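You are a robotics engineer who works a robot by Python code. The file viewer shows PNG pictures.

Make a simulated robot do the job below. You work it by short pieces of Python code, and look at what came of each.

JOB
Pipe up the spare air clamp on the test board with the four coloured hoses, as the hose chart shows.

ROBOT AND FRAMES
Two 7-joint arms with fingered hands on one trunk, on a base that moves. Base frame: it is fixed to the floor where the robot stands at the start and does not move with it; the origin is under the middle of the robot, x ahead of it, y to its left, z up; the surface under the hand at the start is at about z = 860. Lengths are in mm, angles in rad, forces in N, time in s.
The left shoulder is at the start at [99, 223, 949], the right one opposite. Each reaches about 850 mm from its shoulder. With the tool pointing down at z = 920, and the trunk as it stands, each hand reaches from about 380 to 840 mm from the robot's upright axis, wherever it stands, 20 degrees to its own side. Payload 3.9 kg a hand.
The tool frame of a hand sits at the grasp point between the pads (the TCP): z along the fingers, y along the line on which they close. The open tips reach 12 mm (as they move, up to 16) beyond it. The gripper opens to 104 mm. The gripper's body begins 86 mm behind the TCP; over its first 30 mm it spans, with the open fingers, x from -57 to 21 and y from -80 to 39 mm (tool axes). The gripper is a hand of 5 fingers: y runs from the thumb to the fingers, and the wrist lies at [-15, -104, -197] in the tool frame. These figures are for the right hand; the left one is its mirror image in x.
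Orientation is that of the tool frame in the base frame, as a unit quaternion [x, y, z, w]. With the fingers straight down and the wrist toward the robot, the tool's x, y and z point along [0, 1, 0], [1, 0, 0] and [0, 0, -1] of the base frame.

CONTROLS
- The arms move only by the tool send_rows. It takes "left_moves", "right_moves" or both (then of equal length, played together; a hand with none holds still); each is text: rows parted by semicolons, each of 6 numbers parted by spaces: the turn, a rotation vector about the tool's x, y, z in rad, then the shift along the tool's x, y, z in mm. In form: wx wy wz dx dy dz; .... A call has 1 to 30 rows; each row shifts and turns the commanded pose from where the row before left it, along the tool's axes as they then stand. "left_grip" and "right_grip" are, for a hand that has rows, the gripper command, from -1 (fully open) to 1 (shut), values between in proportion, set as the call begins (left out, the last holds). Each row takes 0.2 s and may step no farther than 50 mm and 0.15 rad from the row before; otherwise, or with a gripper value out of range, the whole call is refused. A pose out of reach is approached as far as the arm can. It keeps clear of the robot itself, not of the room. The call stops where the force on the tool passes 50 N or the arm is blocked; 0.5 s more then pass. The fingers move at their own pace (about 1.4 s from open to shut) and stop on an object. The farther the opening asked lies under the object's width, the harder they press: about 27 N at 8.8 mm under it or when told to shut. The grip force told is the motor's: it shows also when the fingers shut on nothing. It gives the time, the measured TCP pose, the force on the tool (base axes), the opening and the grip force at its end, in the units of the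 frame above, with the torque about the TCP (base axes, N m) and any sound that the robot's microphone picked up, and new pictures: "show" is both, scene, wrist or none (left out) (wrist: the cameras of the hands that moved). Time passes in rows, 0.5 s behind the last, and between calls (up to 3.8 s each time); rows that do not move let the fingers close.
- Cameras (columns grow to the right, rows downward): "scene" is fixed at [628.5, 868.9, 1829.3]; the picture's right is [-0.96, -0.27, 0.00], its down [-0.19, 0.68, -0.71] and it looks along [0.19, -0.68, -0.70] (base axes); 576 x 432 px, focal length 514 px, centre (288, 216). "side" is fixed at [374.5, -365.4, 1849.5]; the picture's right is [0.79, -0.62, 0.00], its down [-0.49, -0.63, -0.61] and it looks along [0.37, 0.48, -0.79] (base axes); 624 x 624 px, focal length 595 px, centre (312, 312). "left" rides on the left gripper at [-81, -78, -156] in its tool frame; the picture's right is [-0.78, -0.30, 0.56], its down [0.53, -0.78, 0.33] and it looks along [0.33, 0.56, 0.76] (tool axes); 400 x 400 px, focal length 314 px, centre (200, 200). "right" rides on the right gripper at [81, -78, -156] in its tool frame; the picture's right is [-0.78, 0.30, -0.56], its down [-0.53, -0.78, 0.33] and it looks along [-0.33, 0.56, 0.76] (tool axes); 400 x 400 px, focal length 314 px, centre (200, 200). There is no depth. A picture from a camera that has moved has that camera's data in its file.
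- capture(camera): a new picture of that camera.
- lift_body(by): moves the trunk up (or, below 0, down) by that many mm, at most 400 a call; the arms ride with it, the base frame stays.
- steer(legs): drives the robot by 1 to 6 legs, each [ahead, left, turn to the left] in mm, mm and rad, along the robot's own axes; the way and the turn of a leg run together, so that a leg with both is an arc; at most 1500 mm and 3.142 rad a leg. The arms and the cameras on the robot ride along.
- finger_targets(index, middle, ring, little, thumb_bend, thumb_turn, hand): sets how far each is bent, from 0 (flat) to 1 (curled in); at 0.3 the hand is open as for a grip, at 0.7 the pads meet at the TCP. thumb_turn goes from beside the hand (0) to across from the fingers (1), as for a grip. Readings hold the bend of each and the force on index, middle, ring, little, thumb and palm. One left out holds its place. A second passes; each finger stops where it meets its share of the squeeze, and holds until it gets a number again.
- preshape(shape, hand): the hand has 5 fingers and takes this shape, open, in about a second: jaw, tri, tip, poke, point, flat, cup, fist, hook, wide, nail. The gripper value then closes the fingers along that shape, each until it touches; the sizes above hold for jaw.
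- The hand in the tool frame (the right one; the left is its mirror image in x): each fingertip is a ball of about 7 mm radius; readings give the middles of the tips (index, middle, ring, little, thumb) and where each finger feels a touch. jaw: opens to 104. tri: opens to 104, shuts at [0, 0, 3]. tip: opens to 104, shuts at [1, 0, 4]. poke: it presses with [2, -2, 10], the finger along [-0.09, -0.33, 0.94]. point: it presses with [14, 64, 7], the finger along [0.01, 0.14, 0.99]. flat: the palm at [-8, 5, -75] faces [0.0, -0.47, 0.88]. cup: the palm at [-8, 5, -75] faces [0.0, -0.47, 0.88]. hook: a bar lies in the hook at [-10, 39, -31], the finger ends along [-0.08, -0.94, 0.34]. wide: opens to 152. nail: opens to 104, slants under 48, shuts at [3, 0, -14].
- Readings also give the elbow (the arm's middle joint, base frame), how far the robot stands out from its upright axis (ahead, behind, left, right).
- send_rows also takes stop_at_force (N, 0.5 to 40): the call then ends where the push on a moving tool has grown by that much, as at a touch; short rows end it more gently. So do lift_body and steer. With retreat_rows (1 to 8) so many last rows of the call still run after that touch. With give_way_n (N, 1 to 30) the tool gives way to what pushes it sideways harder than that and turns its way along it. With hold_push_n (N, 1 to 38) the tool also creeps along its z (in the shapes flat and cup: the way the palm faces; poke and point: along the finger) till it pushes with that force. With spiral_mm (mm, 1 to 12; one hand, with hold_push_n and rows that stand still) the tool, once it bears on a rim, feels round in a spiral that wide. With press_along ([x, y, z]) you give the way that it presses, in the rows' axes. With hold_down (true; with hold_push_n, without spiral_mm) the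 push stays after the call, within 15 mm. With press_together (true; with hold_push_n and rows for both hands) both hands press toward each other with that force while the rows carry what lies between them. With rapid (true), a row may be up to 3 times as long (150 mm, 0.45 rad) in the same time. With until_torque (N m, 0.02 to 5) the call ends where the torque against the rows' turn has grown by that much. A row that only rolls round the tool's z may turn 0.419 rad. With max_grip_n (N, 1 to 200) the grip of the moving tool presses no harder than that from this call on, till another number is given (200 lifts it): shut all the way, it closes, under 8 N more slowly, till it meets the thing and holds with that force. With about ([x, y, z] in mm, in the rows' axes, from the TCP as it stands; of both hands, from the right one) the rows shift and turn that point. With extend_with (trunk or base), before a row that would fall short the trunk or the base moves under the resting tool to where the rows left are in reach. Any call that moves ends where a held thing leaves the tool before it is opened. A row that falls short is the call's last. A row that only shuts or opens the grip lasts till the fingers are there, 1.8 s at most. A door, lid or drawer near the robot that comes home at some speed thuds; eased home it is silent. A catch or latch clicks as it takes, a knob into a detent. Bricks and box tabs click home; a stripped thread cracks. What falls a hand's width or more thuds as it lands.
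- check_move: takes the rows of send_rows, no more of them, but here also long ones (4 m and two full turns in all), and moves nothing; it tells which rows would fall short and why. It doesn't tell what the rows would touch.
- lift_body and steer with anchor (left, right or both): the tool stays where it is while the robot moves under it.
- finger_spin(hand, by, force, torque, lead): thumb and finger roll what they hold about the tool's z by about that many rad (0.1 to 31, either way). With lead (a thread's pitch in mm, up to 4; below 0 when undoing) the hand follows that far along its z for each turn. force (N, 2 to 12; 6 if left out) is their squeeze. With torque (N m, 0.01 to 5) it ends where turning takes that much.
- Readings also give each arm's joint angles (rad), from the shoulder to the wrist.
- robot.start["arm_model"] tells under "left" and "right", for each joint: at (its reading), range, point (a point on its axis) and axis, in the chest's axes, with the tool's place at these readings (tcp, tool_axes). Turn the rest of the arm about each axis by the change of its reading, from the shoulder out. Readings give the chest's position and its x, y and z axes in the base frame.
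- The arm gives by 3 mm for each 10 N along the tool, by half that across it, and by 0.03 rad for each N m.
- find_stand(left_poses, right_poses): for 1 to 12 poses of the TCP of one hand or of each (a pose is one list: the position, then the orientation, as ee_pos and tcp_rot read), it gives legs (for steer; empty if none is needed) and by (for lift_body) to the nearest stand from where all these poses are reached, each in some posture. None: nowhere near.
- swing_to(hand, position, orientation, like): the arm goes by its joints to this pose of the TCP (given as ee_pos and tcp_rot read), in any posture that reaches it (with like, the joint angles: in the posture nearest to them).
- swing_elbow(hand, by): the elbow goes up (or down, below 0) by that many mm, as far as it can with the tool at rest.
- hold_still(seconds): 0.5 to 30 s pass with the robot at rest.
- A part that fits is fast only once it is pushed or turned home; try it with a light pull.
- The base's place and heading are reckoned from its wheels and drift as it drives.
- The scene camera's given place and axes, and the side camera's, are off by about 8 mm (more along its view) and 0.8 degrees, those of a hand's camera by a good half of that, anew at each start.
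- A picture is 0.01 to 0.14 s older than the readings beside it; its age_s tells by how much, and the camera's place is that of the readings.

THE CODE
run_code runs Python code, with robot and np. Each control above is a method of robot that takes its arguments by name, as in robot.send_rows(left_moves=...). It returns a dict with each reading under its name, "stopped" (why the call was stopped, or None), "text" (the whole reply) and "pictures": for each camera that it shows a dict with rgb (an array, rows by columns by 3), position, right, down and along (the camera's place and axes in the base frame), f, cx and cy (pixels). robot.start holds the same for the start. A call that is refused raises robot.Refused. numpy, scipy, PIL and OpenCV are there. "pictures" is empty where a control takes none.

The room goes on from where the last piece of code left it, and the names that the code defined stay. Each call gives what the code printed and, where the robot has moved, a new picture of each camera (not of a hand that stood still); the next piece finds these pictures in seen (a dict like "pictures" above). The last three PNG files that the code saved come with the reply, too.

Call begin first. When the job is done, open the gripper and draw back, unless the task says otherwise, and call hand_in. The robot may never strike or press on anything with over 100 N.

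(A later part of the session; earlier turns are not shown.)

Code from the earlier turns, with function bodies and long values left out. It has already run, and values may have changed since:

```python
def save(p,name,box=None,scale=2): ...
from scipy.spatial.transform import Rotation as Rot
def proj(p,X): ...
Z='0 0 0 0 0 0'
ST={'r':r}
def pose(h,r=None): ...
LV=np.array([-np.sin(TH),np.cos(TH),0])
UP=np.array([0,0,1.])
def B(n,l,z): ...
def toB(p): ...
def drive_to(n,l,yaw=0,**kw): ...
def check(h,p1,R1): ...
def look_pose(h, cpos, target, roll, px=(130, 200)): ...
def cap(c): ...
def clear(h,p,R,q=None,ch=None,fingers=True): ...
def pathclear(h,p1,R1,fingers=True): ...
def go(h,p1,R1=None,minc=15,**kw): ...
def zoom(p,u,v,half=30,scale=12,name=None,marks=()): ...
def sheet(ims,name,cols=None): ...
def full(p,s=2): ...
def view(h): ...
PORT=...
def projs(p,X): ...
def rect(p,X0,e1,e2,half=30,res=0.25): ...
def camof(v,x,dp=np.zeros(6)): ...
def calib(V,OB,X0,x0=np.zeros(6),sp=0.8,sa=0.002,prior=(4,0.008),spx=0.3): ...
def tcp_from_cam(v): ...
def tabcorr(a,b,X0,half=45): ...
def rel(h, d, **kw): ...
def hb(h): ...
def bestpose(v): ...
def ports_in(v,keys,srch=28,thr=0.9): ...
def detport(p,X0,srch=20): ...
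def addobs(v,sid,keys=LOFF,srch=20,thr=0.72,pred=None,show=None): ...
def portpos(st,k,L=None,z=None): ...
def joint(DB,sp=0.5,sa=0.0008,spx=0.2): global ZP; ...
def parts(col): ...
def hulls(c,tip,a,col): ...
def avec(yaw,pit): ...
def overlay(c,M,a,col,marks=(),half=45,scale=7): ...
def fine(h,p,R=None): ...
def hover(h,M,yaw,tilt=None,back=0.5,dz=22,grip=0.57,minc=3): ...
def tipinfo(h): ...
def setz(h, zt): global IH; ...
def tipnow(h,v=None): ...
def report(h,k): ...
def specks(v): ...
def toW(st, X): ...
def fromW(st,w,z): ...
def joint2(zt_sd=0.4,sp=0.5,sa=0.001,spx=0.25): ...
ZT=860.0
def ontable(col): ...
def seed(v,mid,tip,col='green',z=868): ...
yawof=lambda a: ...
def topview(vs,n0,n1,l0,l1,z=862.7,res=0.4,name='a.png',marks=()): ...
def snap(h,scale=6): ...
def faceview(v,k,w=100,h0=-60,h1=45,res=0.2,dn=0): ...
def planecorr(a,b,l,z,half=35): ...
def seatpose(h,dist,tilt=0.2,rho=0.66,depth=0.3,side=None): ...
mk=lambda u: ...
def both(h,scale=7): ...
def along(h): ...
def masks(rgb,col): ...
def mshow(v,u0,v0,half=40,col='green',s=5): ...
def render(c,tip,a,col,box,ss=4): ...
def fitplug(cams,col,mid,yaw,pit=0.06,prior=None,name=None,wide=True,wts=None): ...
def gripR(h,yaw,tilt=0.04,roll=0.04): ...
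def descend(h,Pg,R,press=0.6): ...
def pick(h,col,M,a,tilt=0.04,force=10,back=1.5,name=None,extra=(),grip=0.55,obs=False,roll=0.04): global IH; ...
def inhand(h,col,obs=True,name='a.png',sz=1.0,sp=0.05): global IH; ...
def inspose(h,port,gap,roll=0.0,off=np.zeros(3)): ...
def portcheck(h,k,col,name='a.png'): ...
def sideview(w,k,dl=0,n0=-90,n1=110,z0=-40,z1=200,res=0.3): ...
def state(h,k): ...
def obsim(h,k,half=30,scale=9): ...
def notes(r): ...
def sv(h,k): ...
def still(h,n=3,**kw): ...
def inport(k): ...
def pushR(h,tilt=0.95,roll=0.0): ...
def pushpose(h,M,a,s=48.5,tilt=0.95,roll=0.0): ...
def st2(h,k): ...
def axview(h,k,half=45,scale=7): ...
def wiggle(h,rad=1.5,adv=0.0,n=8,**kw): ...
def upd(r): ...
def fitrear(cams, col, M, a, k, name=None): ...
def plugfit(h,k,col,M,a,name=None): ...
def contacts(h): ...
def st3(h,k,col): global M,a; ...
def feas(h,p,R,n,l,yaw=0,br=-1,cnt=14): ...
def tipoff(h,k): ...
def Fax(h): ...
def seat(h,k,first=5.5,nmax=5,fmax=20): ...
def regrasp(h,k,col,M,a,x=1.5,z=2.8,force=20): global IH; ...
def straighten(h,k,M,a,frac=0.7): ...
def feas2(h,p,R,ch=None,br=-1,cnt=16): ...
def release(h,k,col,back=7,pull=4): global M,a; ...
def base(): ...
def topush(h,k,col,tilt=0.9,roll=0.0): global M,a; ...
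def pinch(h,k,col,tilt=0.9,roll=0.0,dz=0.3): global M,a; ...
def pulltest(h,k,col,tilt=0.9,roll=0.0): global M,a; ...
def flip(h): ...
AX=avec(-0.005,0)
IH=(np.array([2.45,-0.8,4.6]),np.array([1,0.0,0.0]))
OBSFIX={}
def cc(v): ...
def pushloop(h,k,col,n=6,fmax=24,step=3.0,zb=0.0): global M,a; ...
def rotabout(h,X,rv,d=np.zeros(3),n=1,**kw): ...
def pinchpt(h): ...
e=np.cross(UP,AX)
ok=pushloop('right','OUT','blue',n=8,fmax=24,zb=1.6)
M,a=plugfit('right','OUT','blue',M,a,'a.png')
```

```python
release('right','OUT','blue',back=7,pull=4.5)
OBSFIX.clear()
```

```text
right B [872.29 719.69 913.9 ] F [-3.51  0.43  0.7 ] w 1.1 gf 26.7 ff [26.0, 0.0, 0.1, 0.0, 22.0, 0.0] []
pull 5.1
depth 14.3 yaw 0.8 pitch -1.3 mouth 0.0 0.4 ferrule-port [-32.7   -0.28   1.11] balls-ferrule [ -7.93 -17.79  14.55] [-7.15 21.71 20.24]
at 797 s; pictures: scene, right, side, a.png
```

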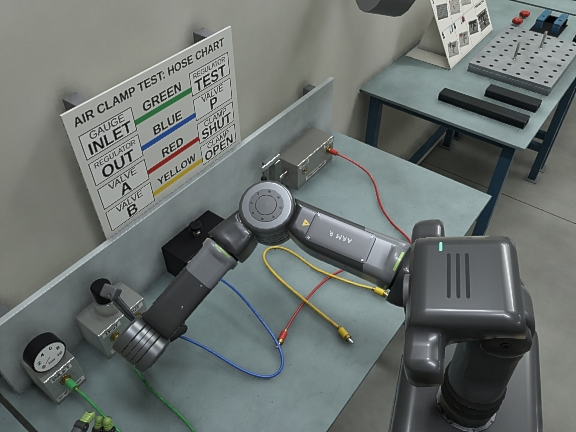

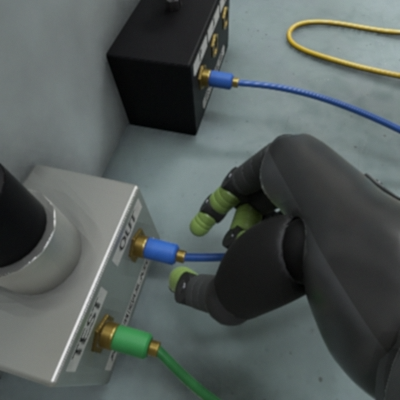

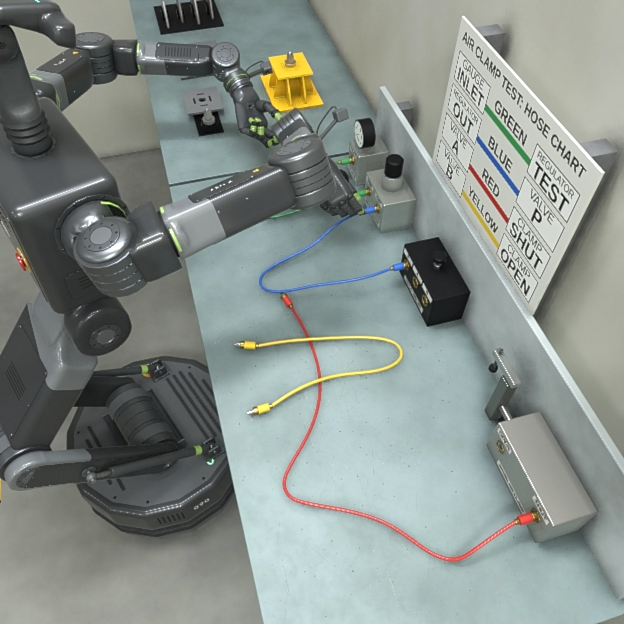

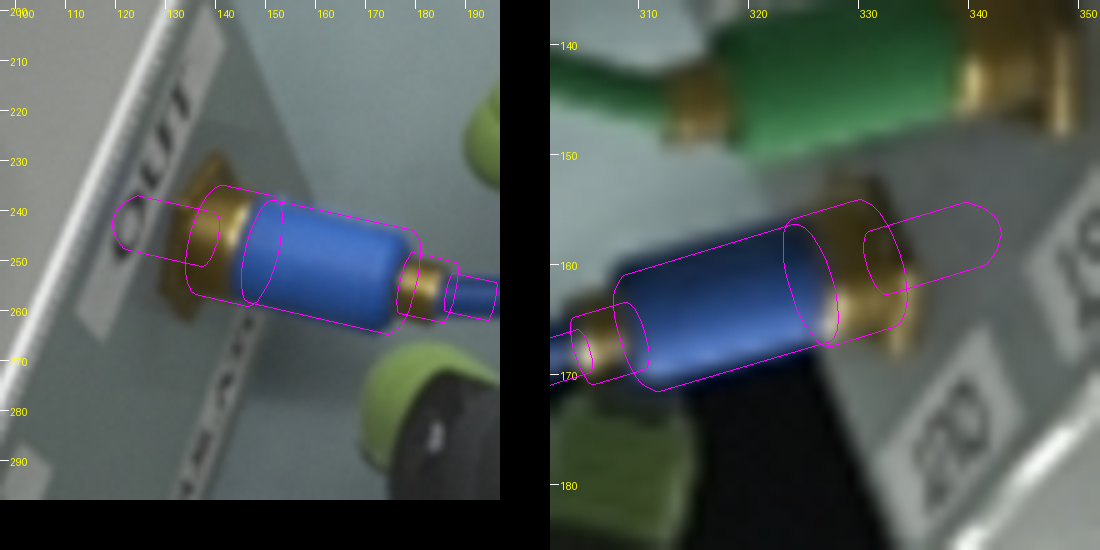

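```python
rel('right',-AX*40+UP*55,step=25)
go('right',B(730,600,1020),gripR('right',np.radians(70),0.2))
upd(robot.preshape(shape='tri',hand='right'))
upd(robot.send_rows(right_moves=';'.join([Z]*2),right_grip=0.55,max_grip_n=10))
go('left',B(560,1200,1090),gripR('left',np.radians(-30),0.1))
r=drive_to(180,660,0); print(r['stopped'],base())
r=drive_to(170,400,0); print(r['stopped'],base())
print(toB(pose('right')[0]),toB(pose('left')[0]))
go('right',B(655,535,940),gripR('right',np.radians(115)),grip=0.55); still('right',1);print(ST['r']['right_joint angles'])
v0=view('right')
topview([v0],560,740,440,640,z=868,res=0.25,name='a.png')
```

```text
None (np.float64(181.13004979338763), np.float64(675.4144172741983), np.float64(-0.003167856839910277))
None (np.float64(173.7722473720982), np.float64(403.49832223102277), np.float64(0.0038321431600897293))
[ 590.23  172.33 1020.2 ] [ 632.93  794.26 1089.7 ]
[1.915, 0.019, -2.026, 1.623, -2.035, 0.862, -1.656]
at 817 s; pictures: scene, right, left, side, a.png
```

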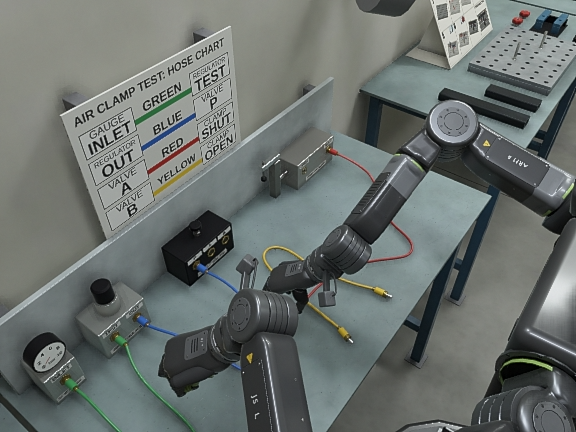

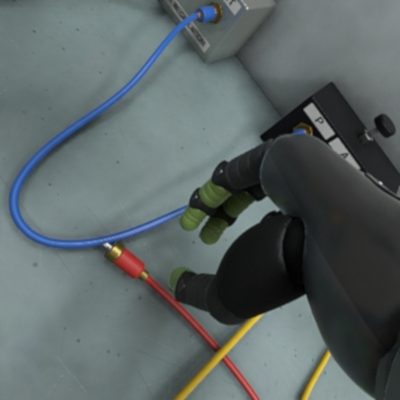

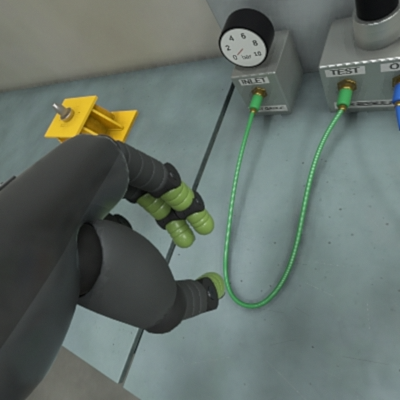

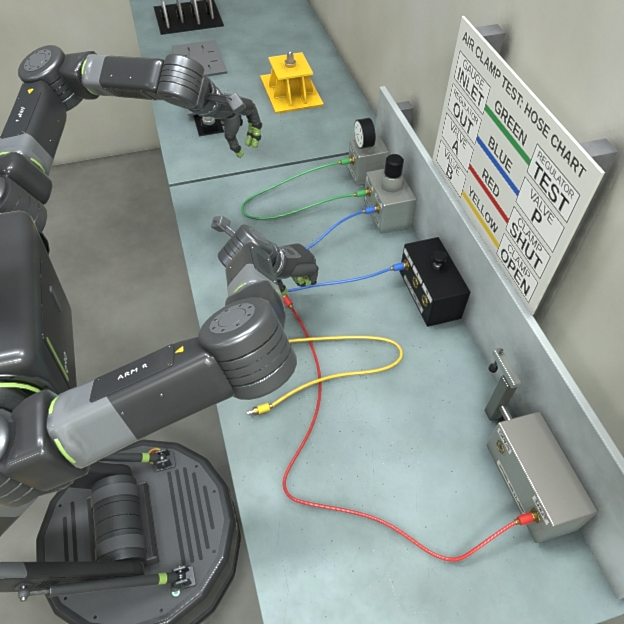

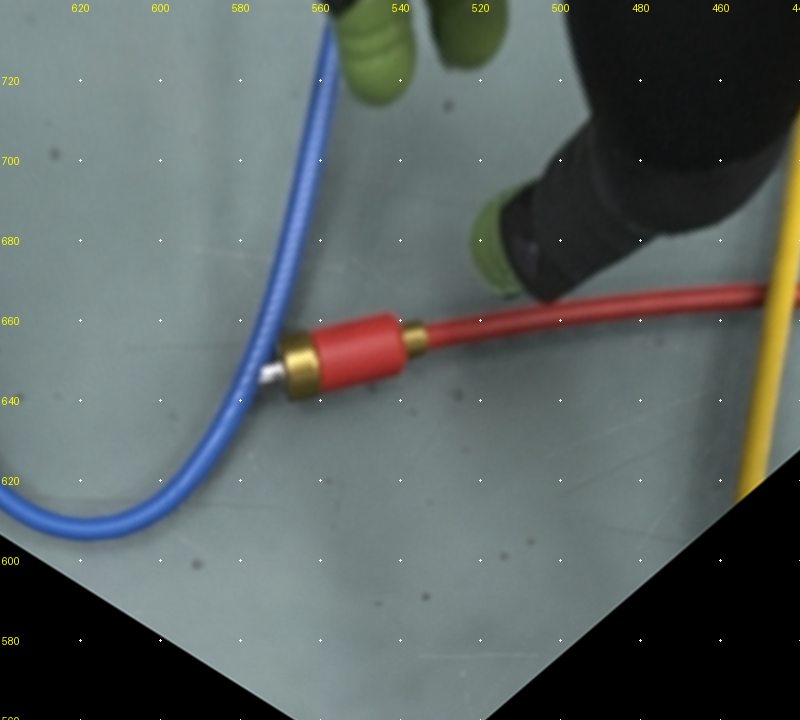

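```python
Mr2,ar2=fitplug([cc(v0)],'red',B(651,554,868),np.radians(103),prior=ontable('red'))
def pick2(h,col,M,a,tilt=0.04,force=10,back=2.8,name='a.png',grip=0.56,roll=0.06,behind=10):
    global IH
    yaw=yawof(a)
    go(h,M-avec(yaw,0)*(back+behind)+[0,0,27],gripR(h,yaw,tilt,roll),grip=grip,minc=2)
    v=view(h)
    M,a=fitplug([cc(v)],col,M,yaw,prior=ontable(col),wide=False);yaw=yawof(a)
    R=gripR(h,yaw,tilt,roll);Pg=M-avec(yaw,0)*back
    fine(h,np.r_[(Pg-avec(yaw,0)*behind)[:2],ZT+17],R)
    fine(h,np.r_[Pg[:2],ZT+16.5]);fine(h,np.r_[Pg[:2],ZT+15.5])
    r=rel(h,[0,0,-4.5],step=0.75,stop_at_force=2.0);rel(h,[0,0,-0.6])
    pp,_=bestpose(view(h));print('down at',toB(pp),'want',toB(Pg));hb(h)
    upd(robot.send_rows(**{h+'_moves':';'.join([Z]*4),h+'_grip':1.0},max_grip_n=force));tipinfo(h)
    v2=view(h)
    M2,a2=fitplug([cc(v2)],col,M,yaw,prior=ontable(col),wide=False)
    pp,RR=bestpose(v2);IH=(RR.inv().apply(M2-pp),RR.inv().apply(a2));print('in tool',IH[0],IH[1]*100)
    if name:sheet([overlay(cc(v),M,a,col,scale=6),overlay(cc(v2),M2,a2,col,scale=6)],name)
    return M2,a2
Mr2,ar2=pick2('right','red',Mr2,ar2,back=3.2)
```

```text
fit mid [651.13 553.47 868.02] yaw 104.3 pitch 2.2 tip [643.74 582.53 869.18] cost 192
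fit mid [650.41 552.14 868.1 ] yaw 102.7 pitch 2.5 tip [643.82 581.38 869.4 ] cost 222
STOPPED stopped in row 6 (right hand): the force on the tool changed by as much as was asked; the commanded pose now lies on the row's line, as far along as the tool got
down at [650.51 550.65 873.62] want [651.12 549.02 868.1 ]
right B [651.15 550.46 874.4 ] F [-0.33 -0.78  2.5 ] w 21.5 gf 0.0 ff [0.1, 0.1, 0.1, 0.1, 2.6, 0.0] []
t 824.0 w 10.0 gf 9.6 ff [ 4.3  5.4 10.1] tips [  8.9  13.    4.4  -9.   10.7   4.   -0.5 -12.7   2.9] touch [[10.7, 8.2, 3.0], [-7.6, 6.8, 4.6], [0.5, -7.2, 4.1]]
fit mid [651.97 551.78 868.02] yaw 98.1 pitch 4.1 tip [647.76 581.4  870.19] cost 195
in tool [2.47 1.45 5.1 ] [99.53  9.27 -2.71]
at 824 s; pictures: scene, right, side, a.png
```

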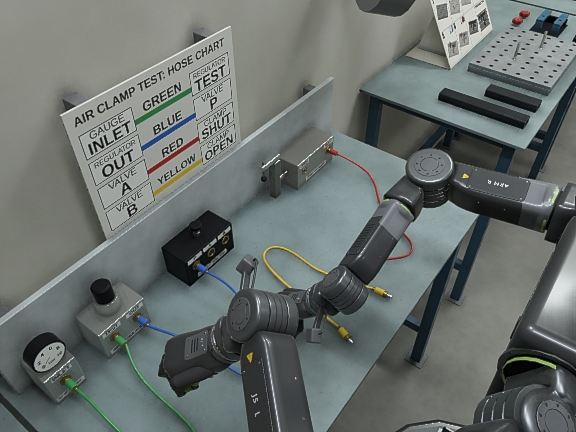

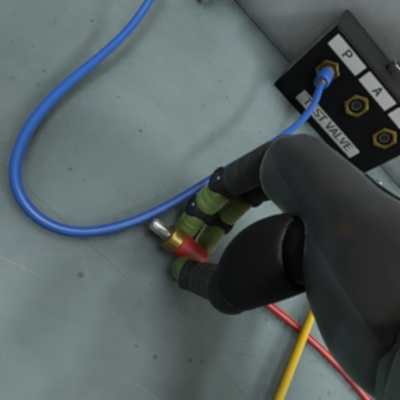

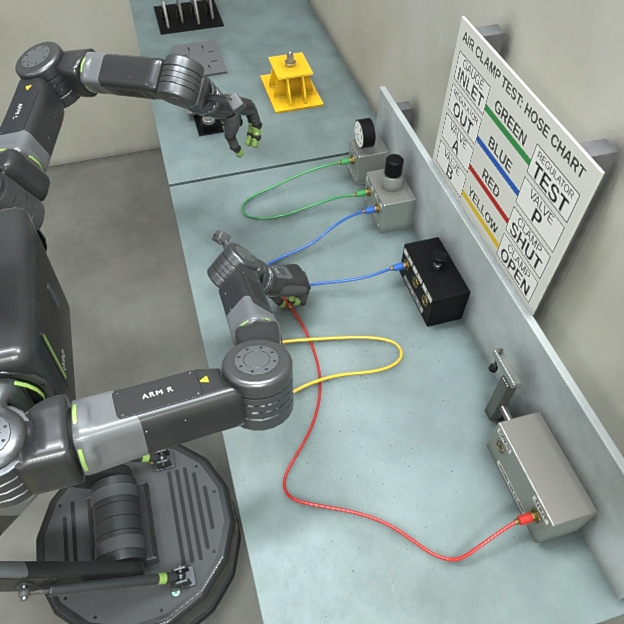

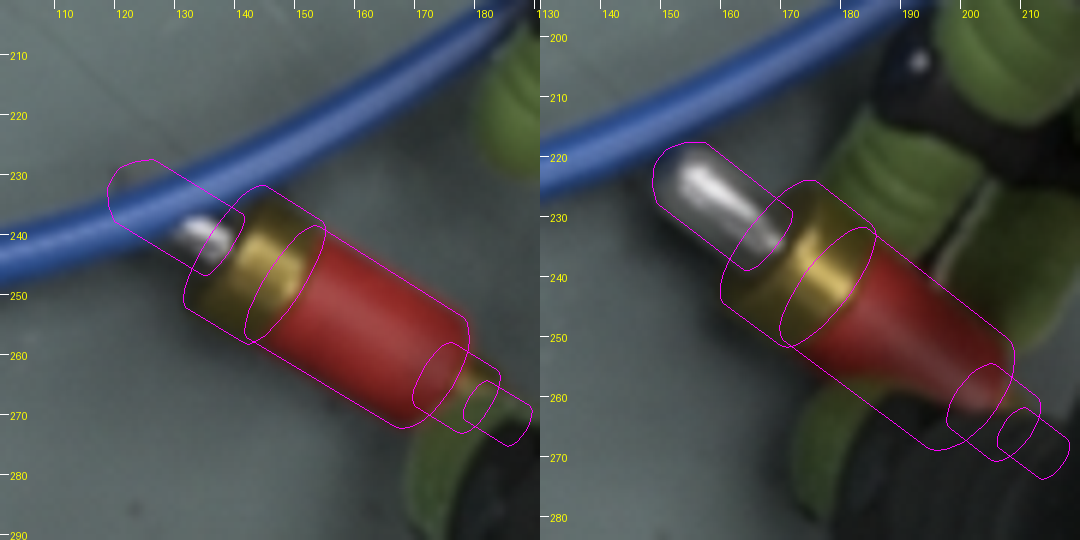

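```python
rel('right',UP*8-avec(yawof(ar2),0)*14,step=8)
for n,l,z,y in [(670,515,895,95),(740,500,915,60),(770,495,925,35)]:
    r=go('right',B(n,l,z),gripR('right',np.radians(y)),minc=2,step=25,astep=0.12); tipinfo('right')
    if r['stopped']: break
r=drive_to(290,620,anchor='right'); print(r['stopped'],base()); tipinfo('right'); hb('right'); print(ST['r']['right_joint angles'])
VS=[]
for (n,l,z,y,t) in [(775,500,935,22,0.5)]:
    R=gripR('right',np.radians(y),t,0)
    go('right',B(n,l,z),R,minc=5,astep=0.14); still('right',1)
    v=view('right');VS.append(v);print('cam',toB(v['position']),[proj(cc(v),PORT[k]).round() for k in 'AB']);o=ports_in(v,['A','B'],12,0.3)
tipinfo('right');print(ST['r']['right_joint angles'])
```

```text
t 825.8 w 9.9 gf 10.7 ff [4.4 5.  9.1] tips [  8.9  13.    4.4  -8.2  12.1   4.2  -0.5 -12.7   2.9] touch [[9.8, 8.7, 3.6], [-7.6, 7.5, 5.3], [-1.4, -7.3, 3.9]]
t 827.4 w 9.9 gf 10.0 ff [4.2 4.7 9. ] tips [  9.5  12.3   4.1  -9.1  10.9   3.9  -0.5 -12.7   2.9] touch [[10.3, 8.2, 2.4], [-9.5, 6.7, 4.6], [-0.2, -8.3, 3.6]]
   >> ['right hand out of reach, approached as far as the arm can: row 4 (row 4: joint 2 at its end (1 is at the shoulder); short by 5.0 mm and 0.07 rad)']
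off by [-6.17  0.29 -1.8 ] 0.07679736834272179
t 829.5 w 9.9 gf 10.0 ff [4.2 4.6 8.9] tips [  9.5  12.3   4.1  -9.1  10.9   3.9  -0.5 -12.7   2.9] touch [[9.8, 7.6, 3.3], [-9.3, 6.1, 5.0], [-0.4, -7.8, 4.2]]
None (np.float64(292.43517815410394), np.float64(620.4477146206419), np.float64(-0.0011678568399102751))
t 835.1 w 9.0 gf 9.8 ff [4.4 4.1 8.7] tips [  9.5  12.3   4.1  -9.1  10.9   3.9  -0.5 -12.7   2.9] touch [[9.3, 7.6, 3.6], [-7.6, 6.5, 4.4], [-0.4, -7.7, 4.0]]
right B [761.97 491.32 923.3 ] F [-0.39  0.17 -0.6 ] w 9.0 gf 9.8 ff [4.4, 4.1, 0.0, 0.0, 8.7, 0.0] []
[1.447, 0.459, -1.566, 1.883, -2.285, 1.969, -0.925]
cam [ 744.47  572.43 1111.3 ] [array([ 77., 151.]), array([124., 121.])]
A [909.91 488.17 914.9 ] 0.848
B [909.39 437.98 914.9 ] 0.743
t 837.6 w 9.0 gf 10.1 ff [4.1 4.4 8.6] tips [  9.5  12.3   4.1  -9.1  10.9   3.9  -0.5 -12.7   2.9] touch [[9.5, 7.0, 2.4], [-8.3, 6.3, 5.6], [0.2, -8.8, 4.6]]
[1.569, 0.483, -1.752, 2.025, -2.354, 1.857, -0.276]
at 838 s; pictures: scene, right, left, side
```

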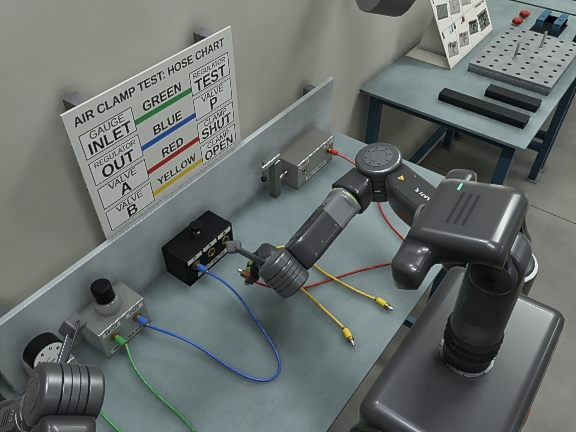

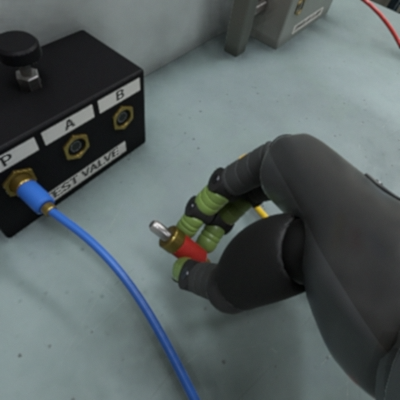

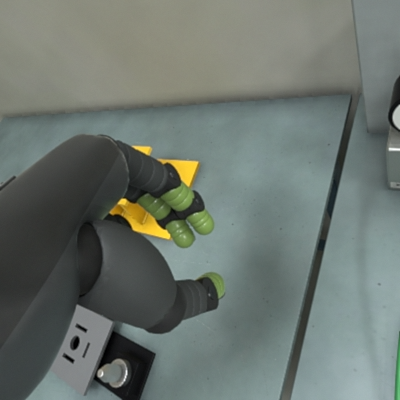

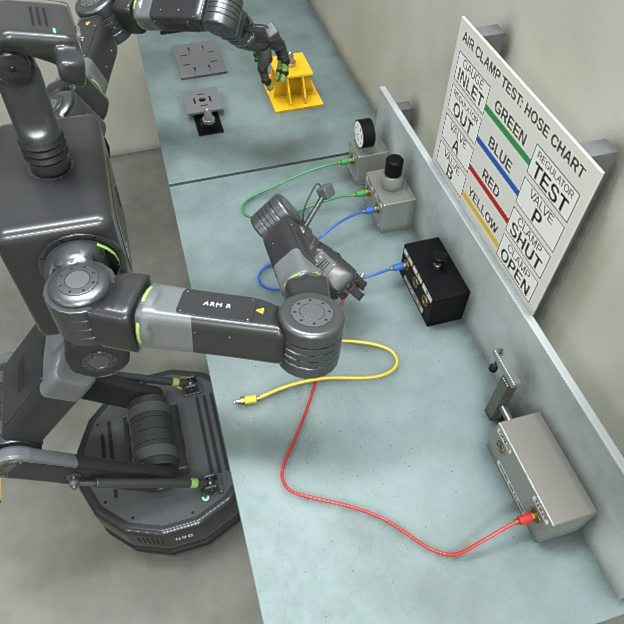

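```python
PORT['A']=B(910.2,488.1,914.6);PORT['B']=B(909.8,438.0,914.6);PORT['P']=B(910.6,538.1,914.6);AX=avec(-0.007,0)
aa=np.array([99,8,-6.]);IH=(np.array([2.4,0.6,4.4]),aa/np.linalg.norm(aa))
p,R=inspose('right',PORT['A'],24,-0.1)
print(check('right',p,R)[:120])
go('right',p,R,minc=2,step=25,astep=0.14); tipinfo('right');print(ST['r']['right_joint angles'])
po,Ro=look_pose('left',B(770,920,1040),B(880,510,900),-2.8,(310,150))
go('left',po,Ro,astep=0.14); print('elbow',toB(np.array(ST['r']['left_elbow'])))
v,M_,a_=inhand('right','red',obs=True,name='a.png',sp=0.08)
tipinfo('right')
```

```text
every row is in reach
right fingertips at the last pose, as now bent (base frame): [[980.0, 122.0, 914.0], [963.0, 128.0
t 843.4 w 8.9 gf 10.4 ff [4.1 4.4 8.4] tips [  9.5  12.3   4.1  -9.1  10.9   3.9  -0.5 -12.7   2.9] touch [[8.8, 7.0, 3.2], [-8.1, 6.6, 5.3], [0.2, -8.4, 4.7]]
[1.625, 0.188, -1.761, 1.086, -1.813, 1.836, -0.798]
elbow [ 451.95 1137.59 1141.3 ]
fit mid [857.8  488.28 913.88] yaw 1.7 pitch 7.4 tip [887.54 489.19 917.74] cost 401
in tool [3.07 0.91 3.  ] [ 98.35   2.32 -17.97]
t 847.7 w 10.0 gf 10.0 ff [4.2 4.4 8.5] tips [  7.8  11.9   3.   -9.1  10.9   3.9  -0.5 -12.7   2.9] touch [[7.8, 7.3, 4.1], [-8.4, 5.8, 5.4], [0.1, -8.7, 3.9]]
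at 848 s; pictures: scene, right, left, side, a.png
```

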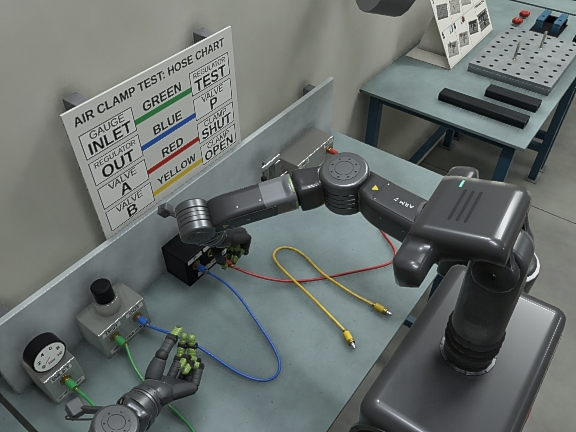

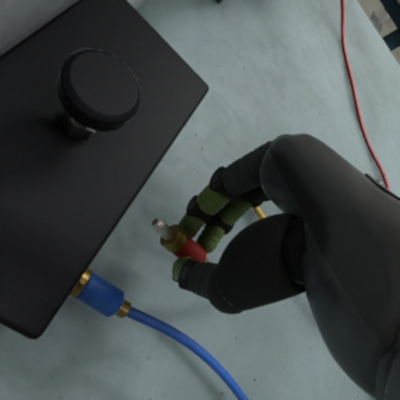

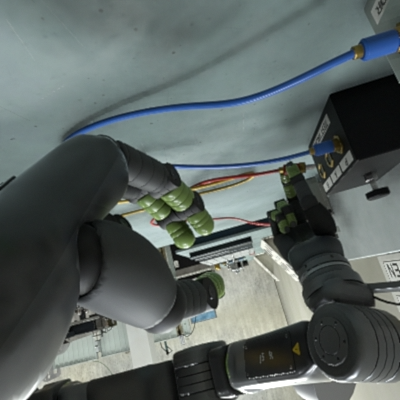

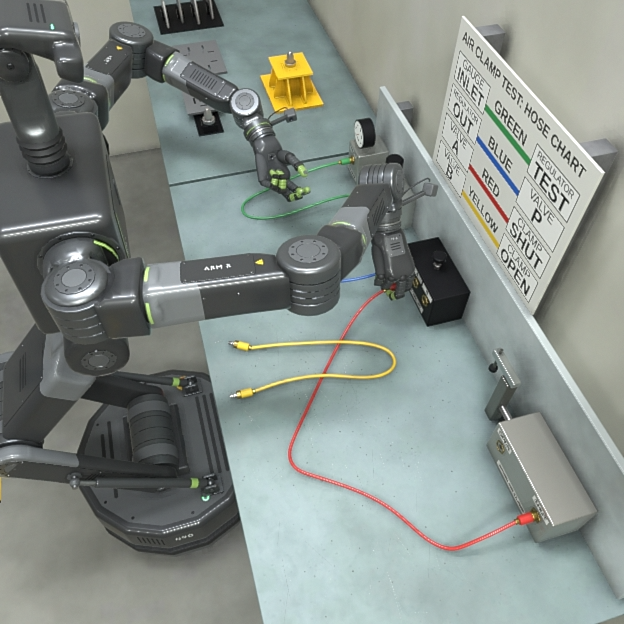

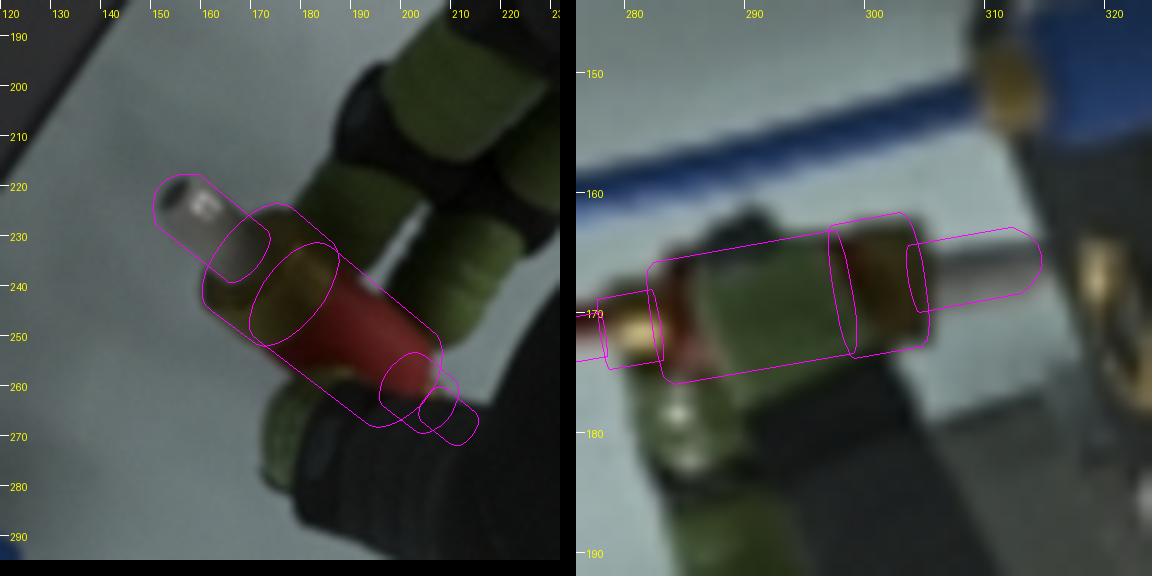

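```python
aa=np.array([97.8,1.0,-20.8]);IH=(np.array([3.05,0.85,3.0]),aa/np.linalg.norm(aa))
R=gripR('right',0,-0.025,-0.1);a0=R.apply(IH[1]);R=Rot.from_rotvec(UP*(yawof(AX)-yawof(a0)))*R
a0=R.apply(IH[1]);print(toB(a0)*57.3)
p=PORT['A']-AX*6-UP*0.2-R.apply(IH[0]+30*IH[1])
print(clear('right',p+AX*16,R),toB(p+AX*16+R.apply([81,-78,-156])))
fine('right',p,R); fine('right',p)
portcheck('right','A','red'); tipinfo('right')
```

```text
[56.35 -0.39 10.4 ]
(-10, 'h0', 'valve') [ 971.21  552.79 1073.04]
tip-port [-4.68 -0.19 -0.05] axis [56.32 -0.03 10.55]
t 849.2 w 10.0 gf 9.6 ff [4.  4.6 8.4] tips [  7.8  11.9   3.   -9.1  10.9   3.9  -0.5 -12.7   2.9] touch [[8.3, 6.9, 3.3], [-7.8, 7.2, 5.6], [-0.8, -8.2, 4.3]]
at 849 s; pictures: scene, right, side, a.png
```

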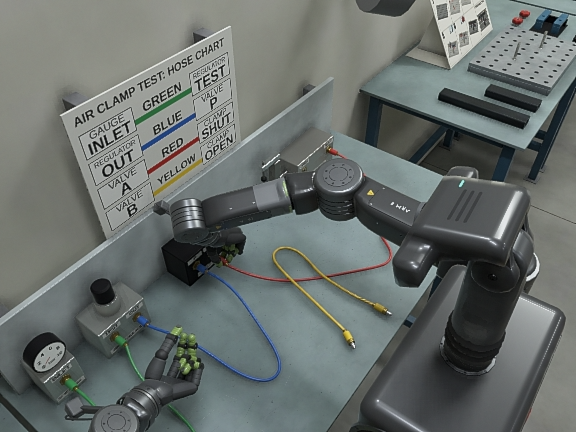

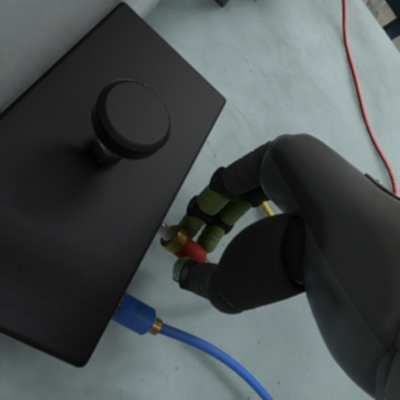

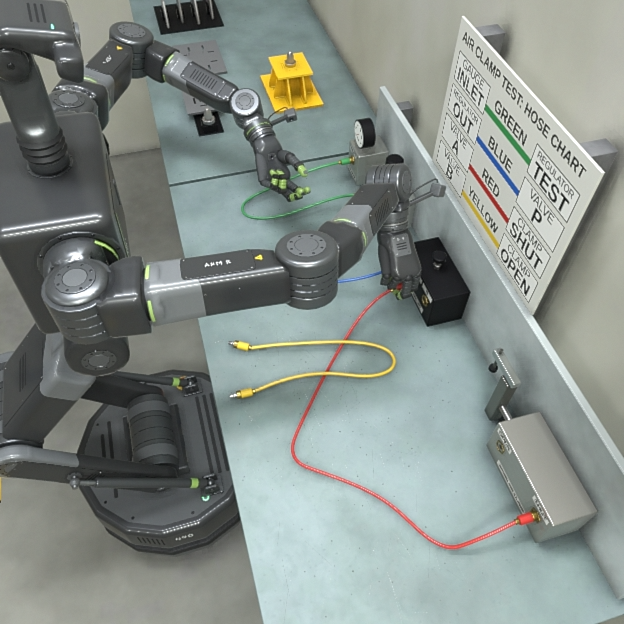

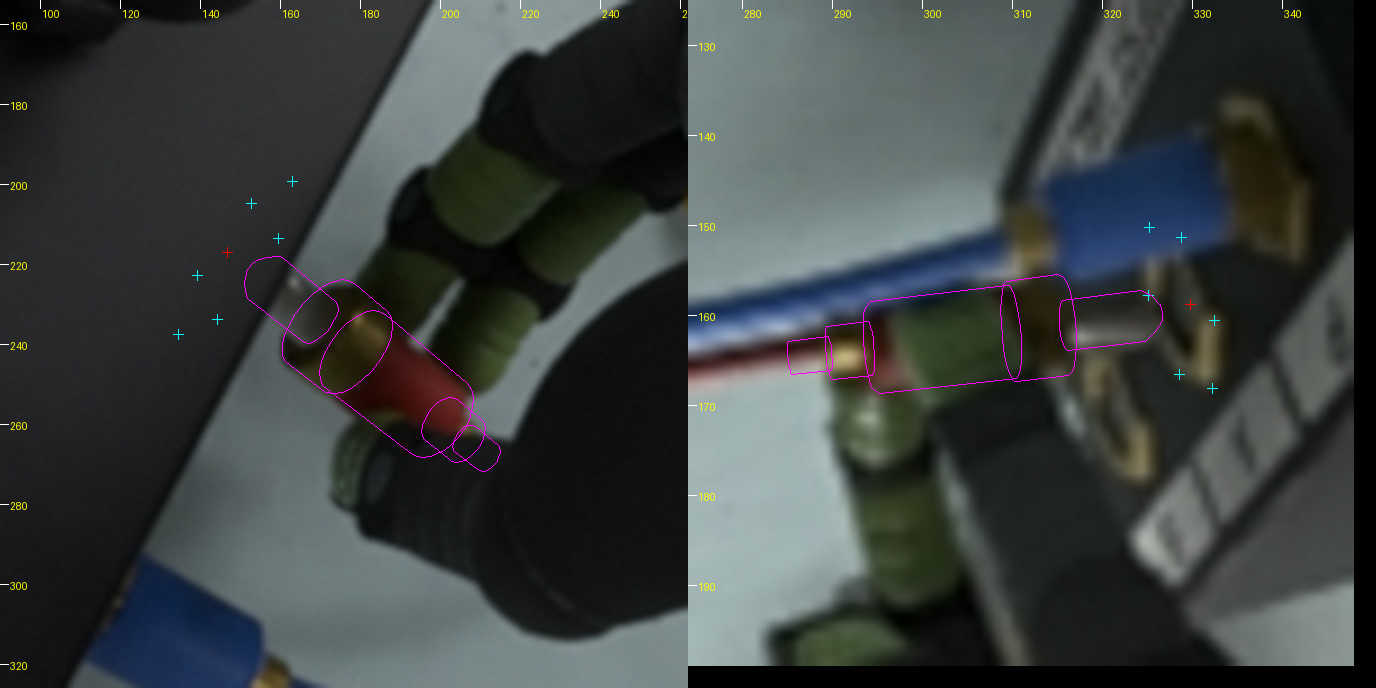

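```python
r=rel('right',AX*10.5,step=0.75,stop_at_force=3.5)
state('right','A')
portcheck('right','A','red',name='b.png')
```

```text
tip-port [ 2.55  0.56 -0.75] F [-2.21 -2.28 -0.5 ] []
t 852.3 w 8.4 gf 10.0 ff [5.1 5.1 8.3] tips [  9.5  13.    3.4  -9.1  10.9   3.9  -0.3 -11.4   2.5] touch [[9.2, 7.9, 2.9], [-8.0, 6.8, 4.7], [0.3, -6.9, 4.0]]
tip-port [ 2.75  0.32 -0.87] axis [56.35 -0.03 10.42]
at 852 s; pictures: scene, right, side, b.png
```

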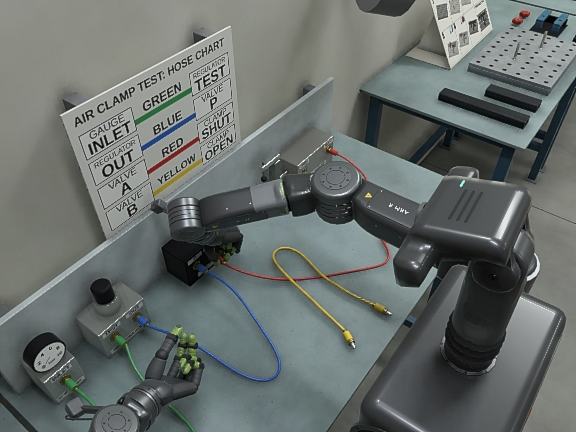

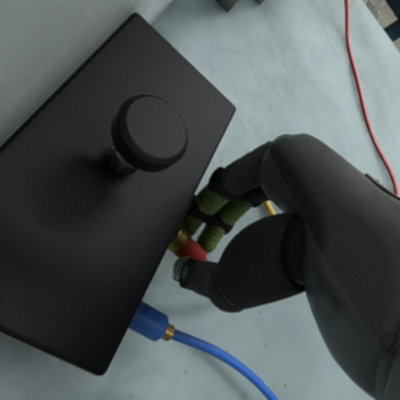

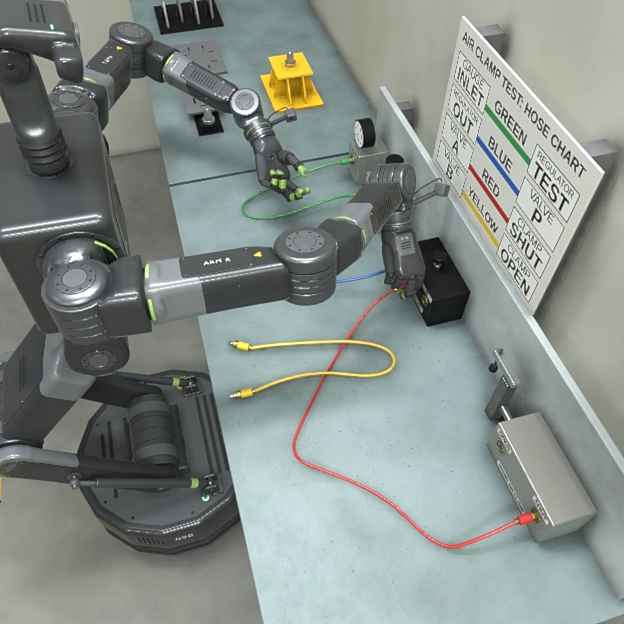

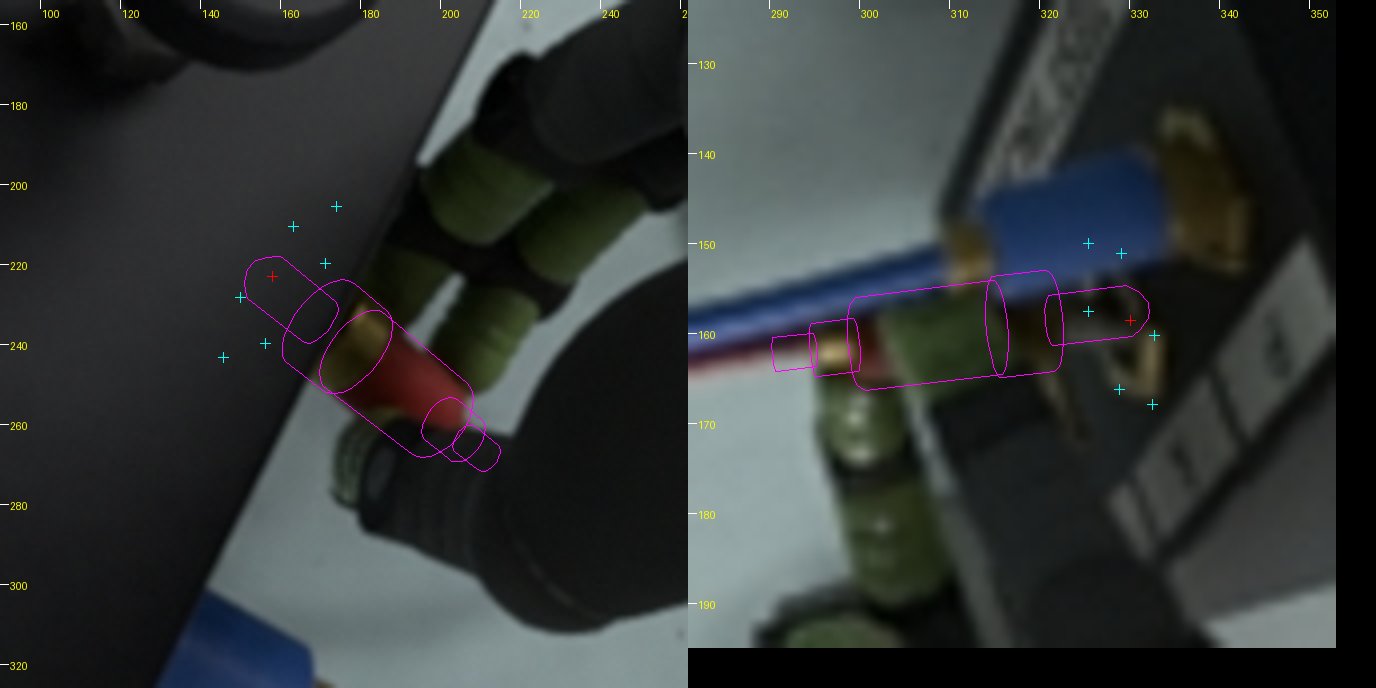

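```python
for d in (AX*2.5-LV*0.8+UP*0.8, AX*2+UP*1.6, AX*2+UP*1.6):
    r=rel('right',d,step=0.75,stop_at_force=4); state('right','A')
    if Fax('right')>6: break
portcheck('right','A','red',name='b.png')
```

```text
STOPPED stopped in row 4 (right hand): the force on the tool changed by as much as was asked; the commanded pose now lies on the row's line, as far along as the tool got
tip-port [ 2.34 -0.82  0.05] F [-2.06 -1.58  0.2 ] []
t 853.9 w 8.4 gf 10.0 ff [4.7 5.5 8.2] tips [  9.5  13.    3.4  -9.1  10.9   3.9  -0.3 -11.4   2.5] touch [[9.7, 7.3, 2.1], [-8.7, 7.6, 4.7], [-0.7, -6.5, 3.8]]
STOPPED stopped in row 4 (right hand): the force on the tool changed by as much as was asked; the commanded pose now lies on the row's line, as far along as the tool got
tip-port [ 3.7  -0.12 -0.74] F [-1.67 -1.75 -0.6 ] []
t 855.5 w 8.4 gf 9.7 ff [4.9 5.3 8.4] tips [  9.5  13.    3.4  -9.1  10.9   3.9  -0.3 -11.4   2.5] touch [[9.1, 8.4, 3.7], [-8.2, 7.1, 5.2], [0.3, -6.9, 4.9]]
STOPPED stopped in row 4 (right hand): the force on the tool changed by as much as was asked; the commanded pose now lies on the row's line, as far along as the tool got
tip-port [2.74 0.5  0.15] F [-3.75 -1.93 -0.6 ] []
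t 857.1 w 7.8 gf 10.2 ff [5.1 5.  8. ] tips [  9.5  13.    3.4  -9.1  10.9   3.9  -0.3 -11.4   2.5] touch [[10.3, 7.9, 3.4], [-7.0, 7.1, 4.5], [0.3, -7.4, 3.7]]
tip-port [ 2.9   0.5  -0.14] axis [56.38 -0.01 10.25]
at 857 s; pictures: scene, side, b.png
```

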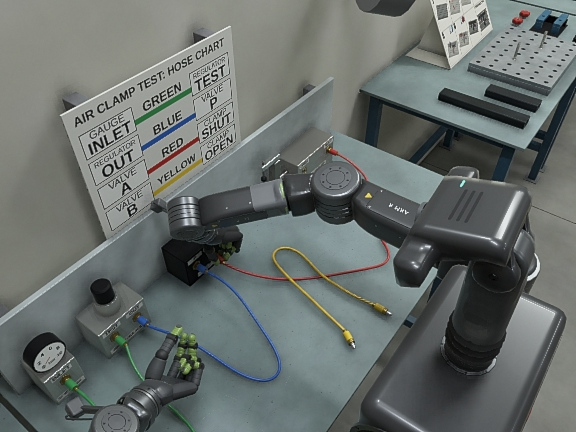

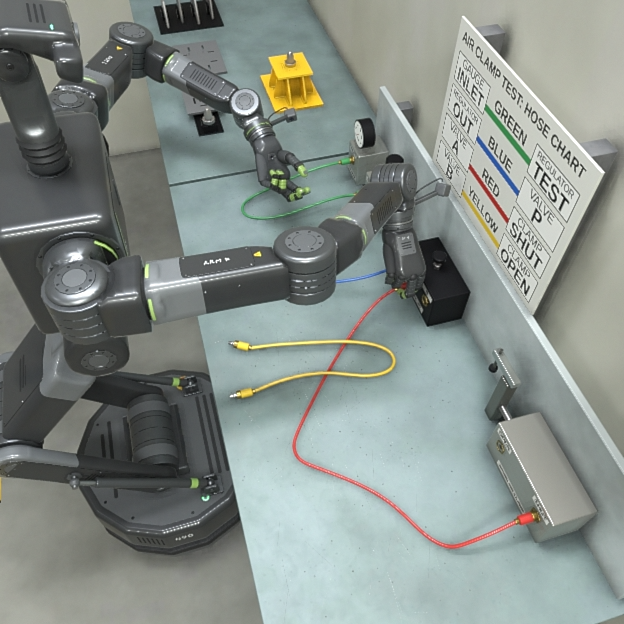

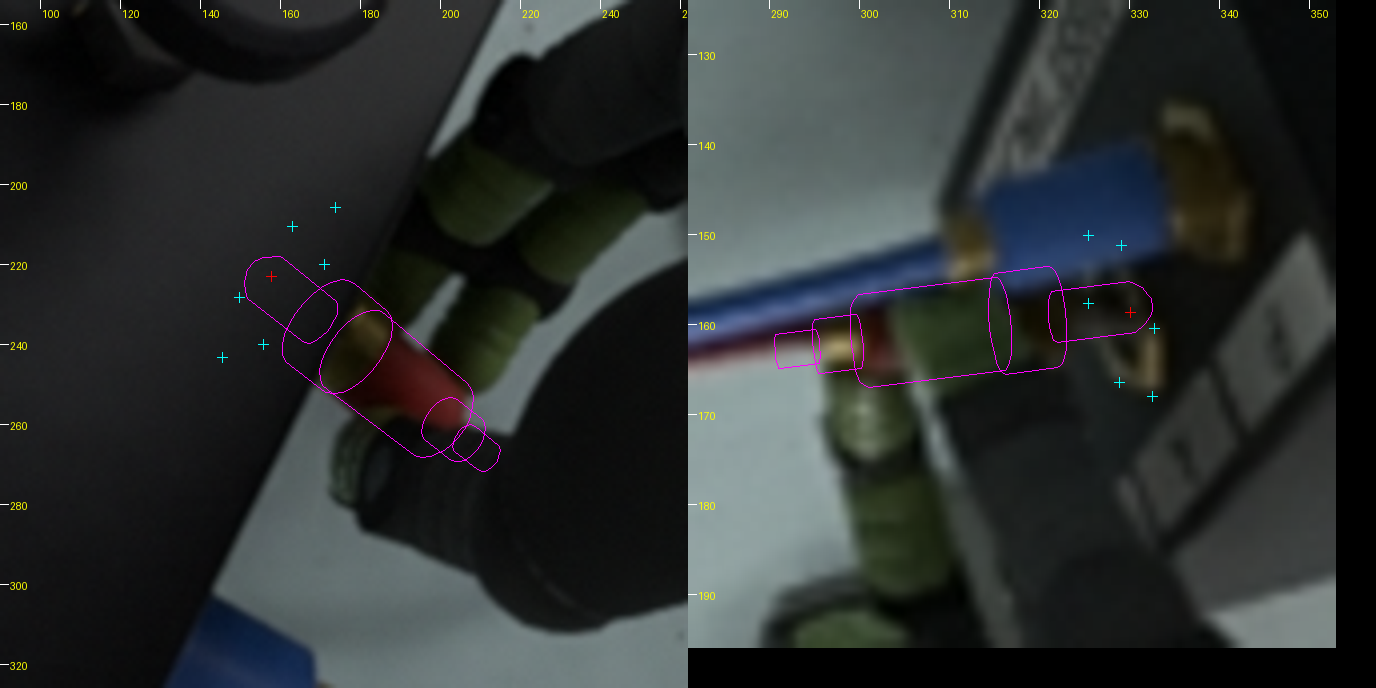

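```python
r=still('right',5)
F=np.array(r.get('right_mean force',r['right_force']));T=np.array(r['right_torque']) if 'right_torque' in r else None
print([k for k in r if k.startswith('right')])
print('F',toB(F),'T',toB(T)*1000 if T is not None else None)
p,R=pose('right');print('cam',toB(p+R.apply([81,-78,-156])))
save(view('left'),'c.png',box=(250,120,400,330),scale=5)
save(seen['side'] if 'seen' in globals() else None,'d.png',box=(360,150,480,330),scale=6)
```

```text
['right_ee_pos', 'right_tcp_rot', 'right_force', 'right_mean force', 'right_wrist_torque', 'right_gripper_width', 'right_grip_force', 'right_shape', 'right_bend', 'right_finger forces', 'right_fingertips', 'right_touch', 'right_joint angles', 'right_elbow', "right joints allow a turn about the tool's z of"]
F [-2.97 -1.91 -0.23] T None
cam [ 963.89  553.73 1073.74]
at 858 s; pictures: scene, side, c.png, d.png
```

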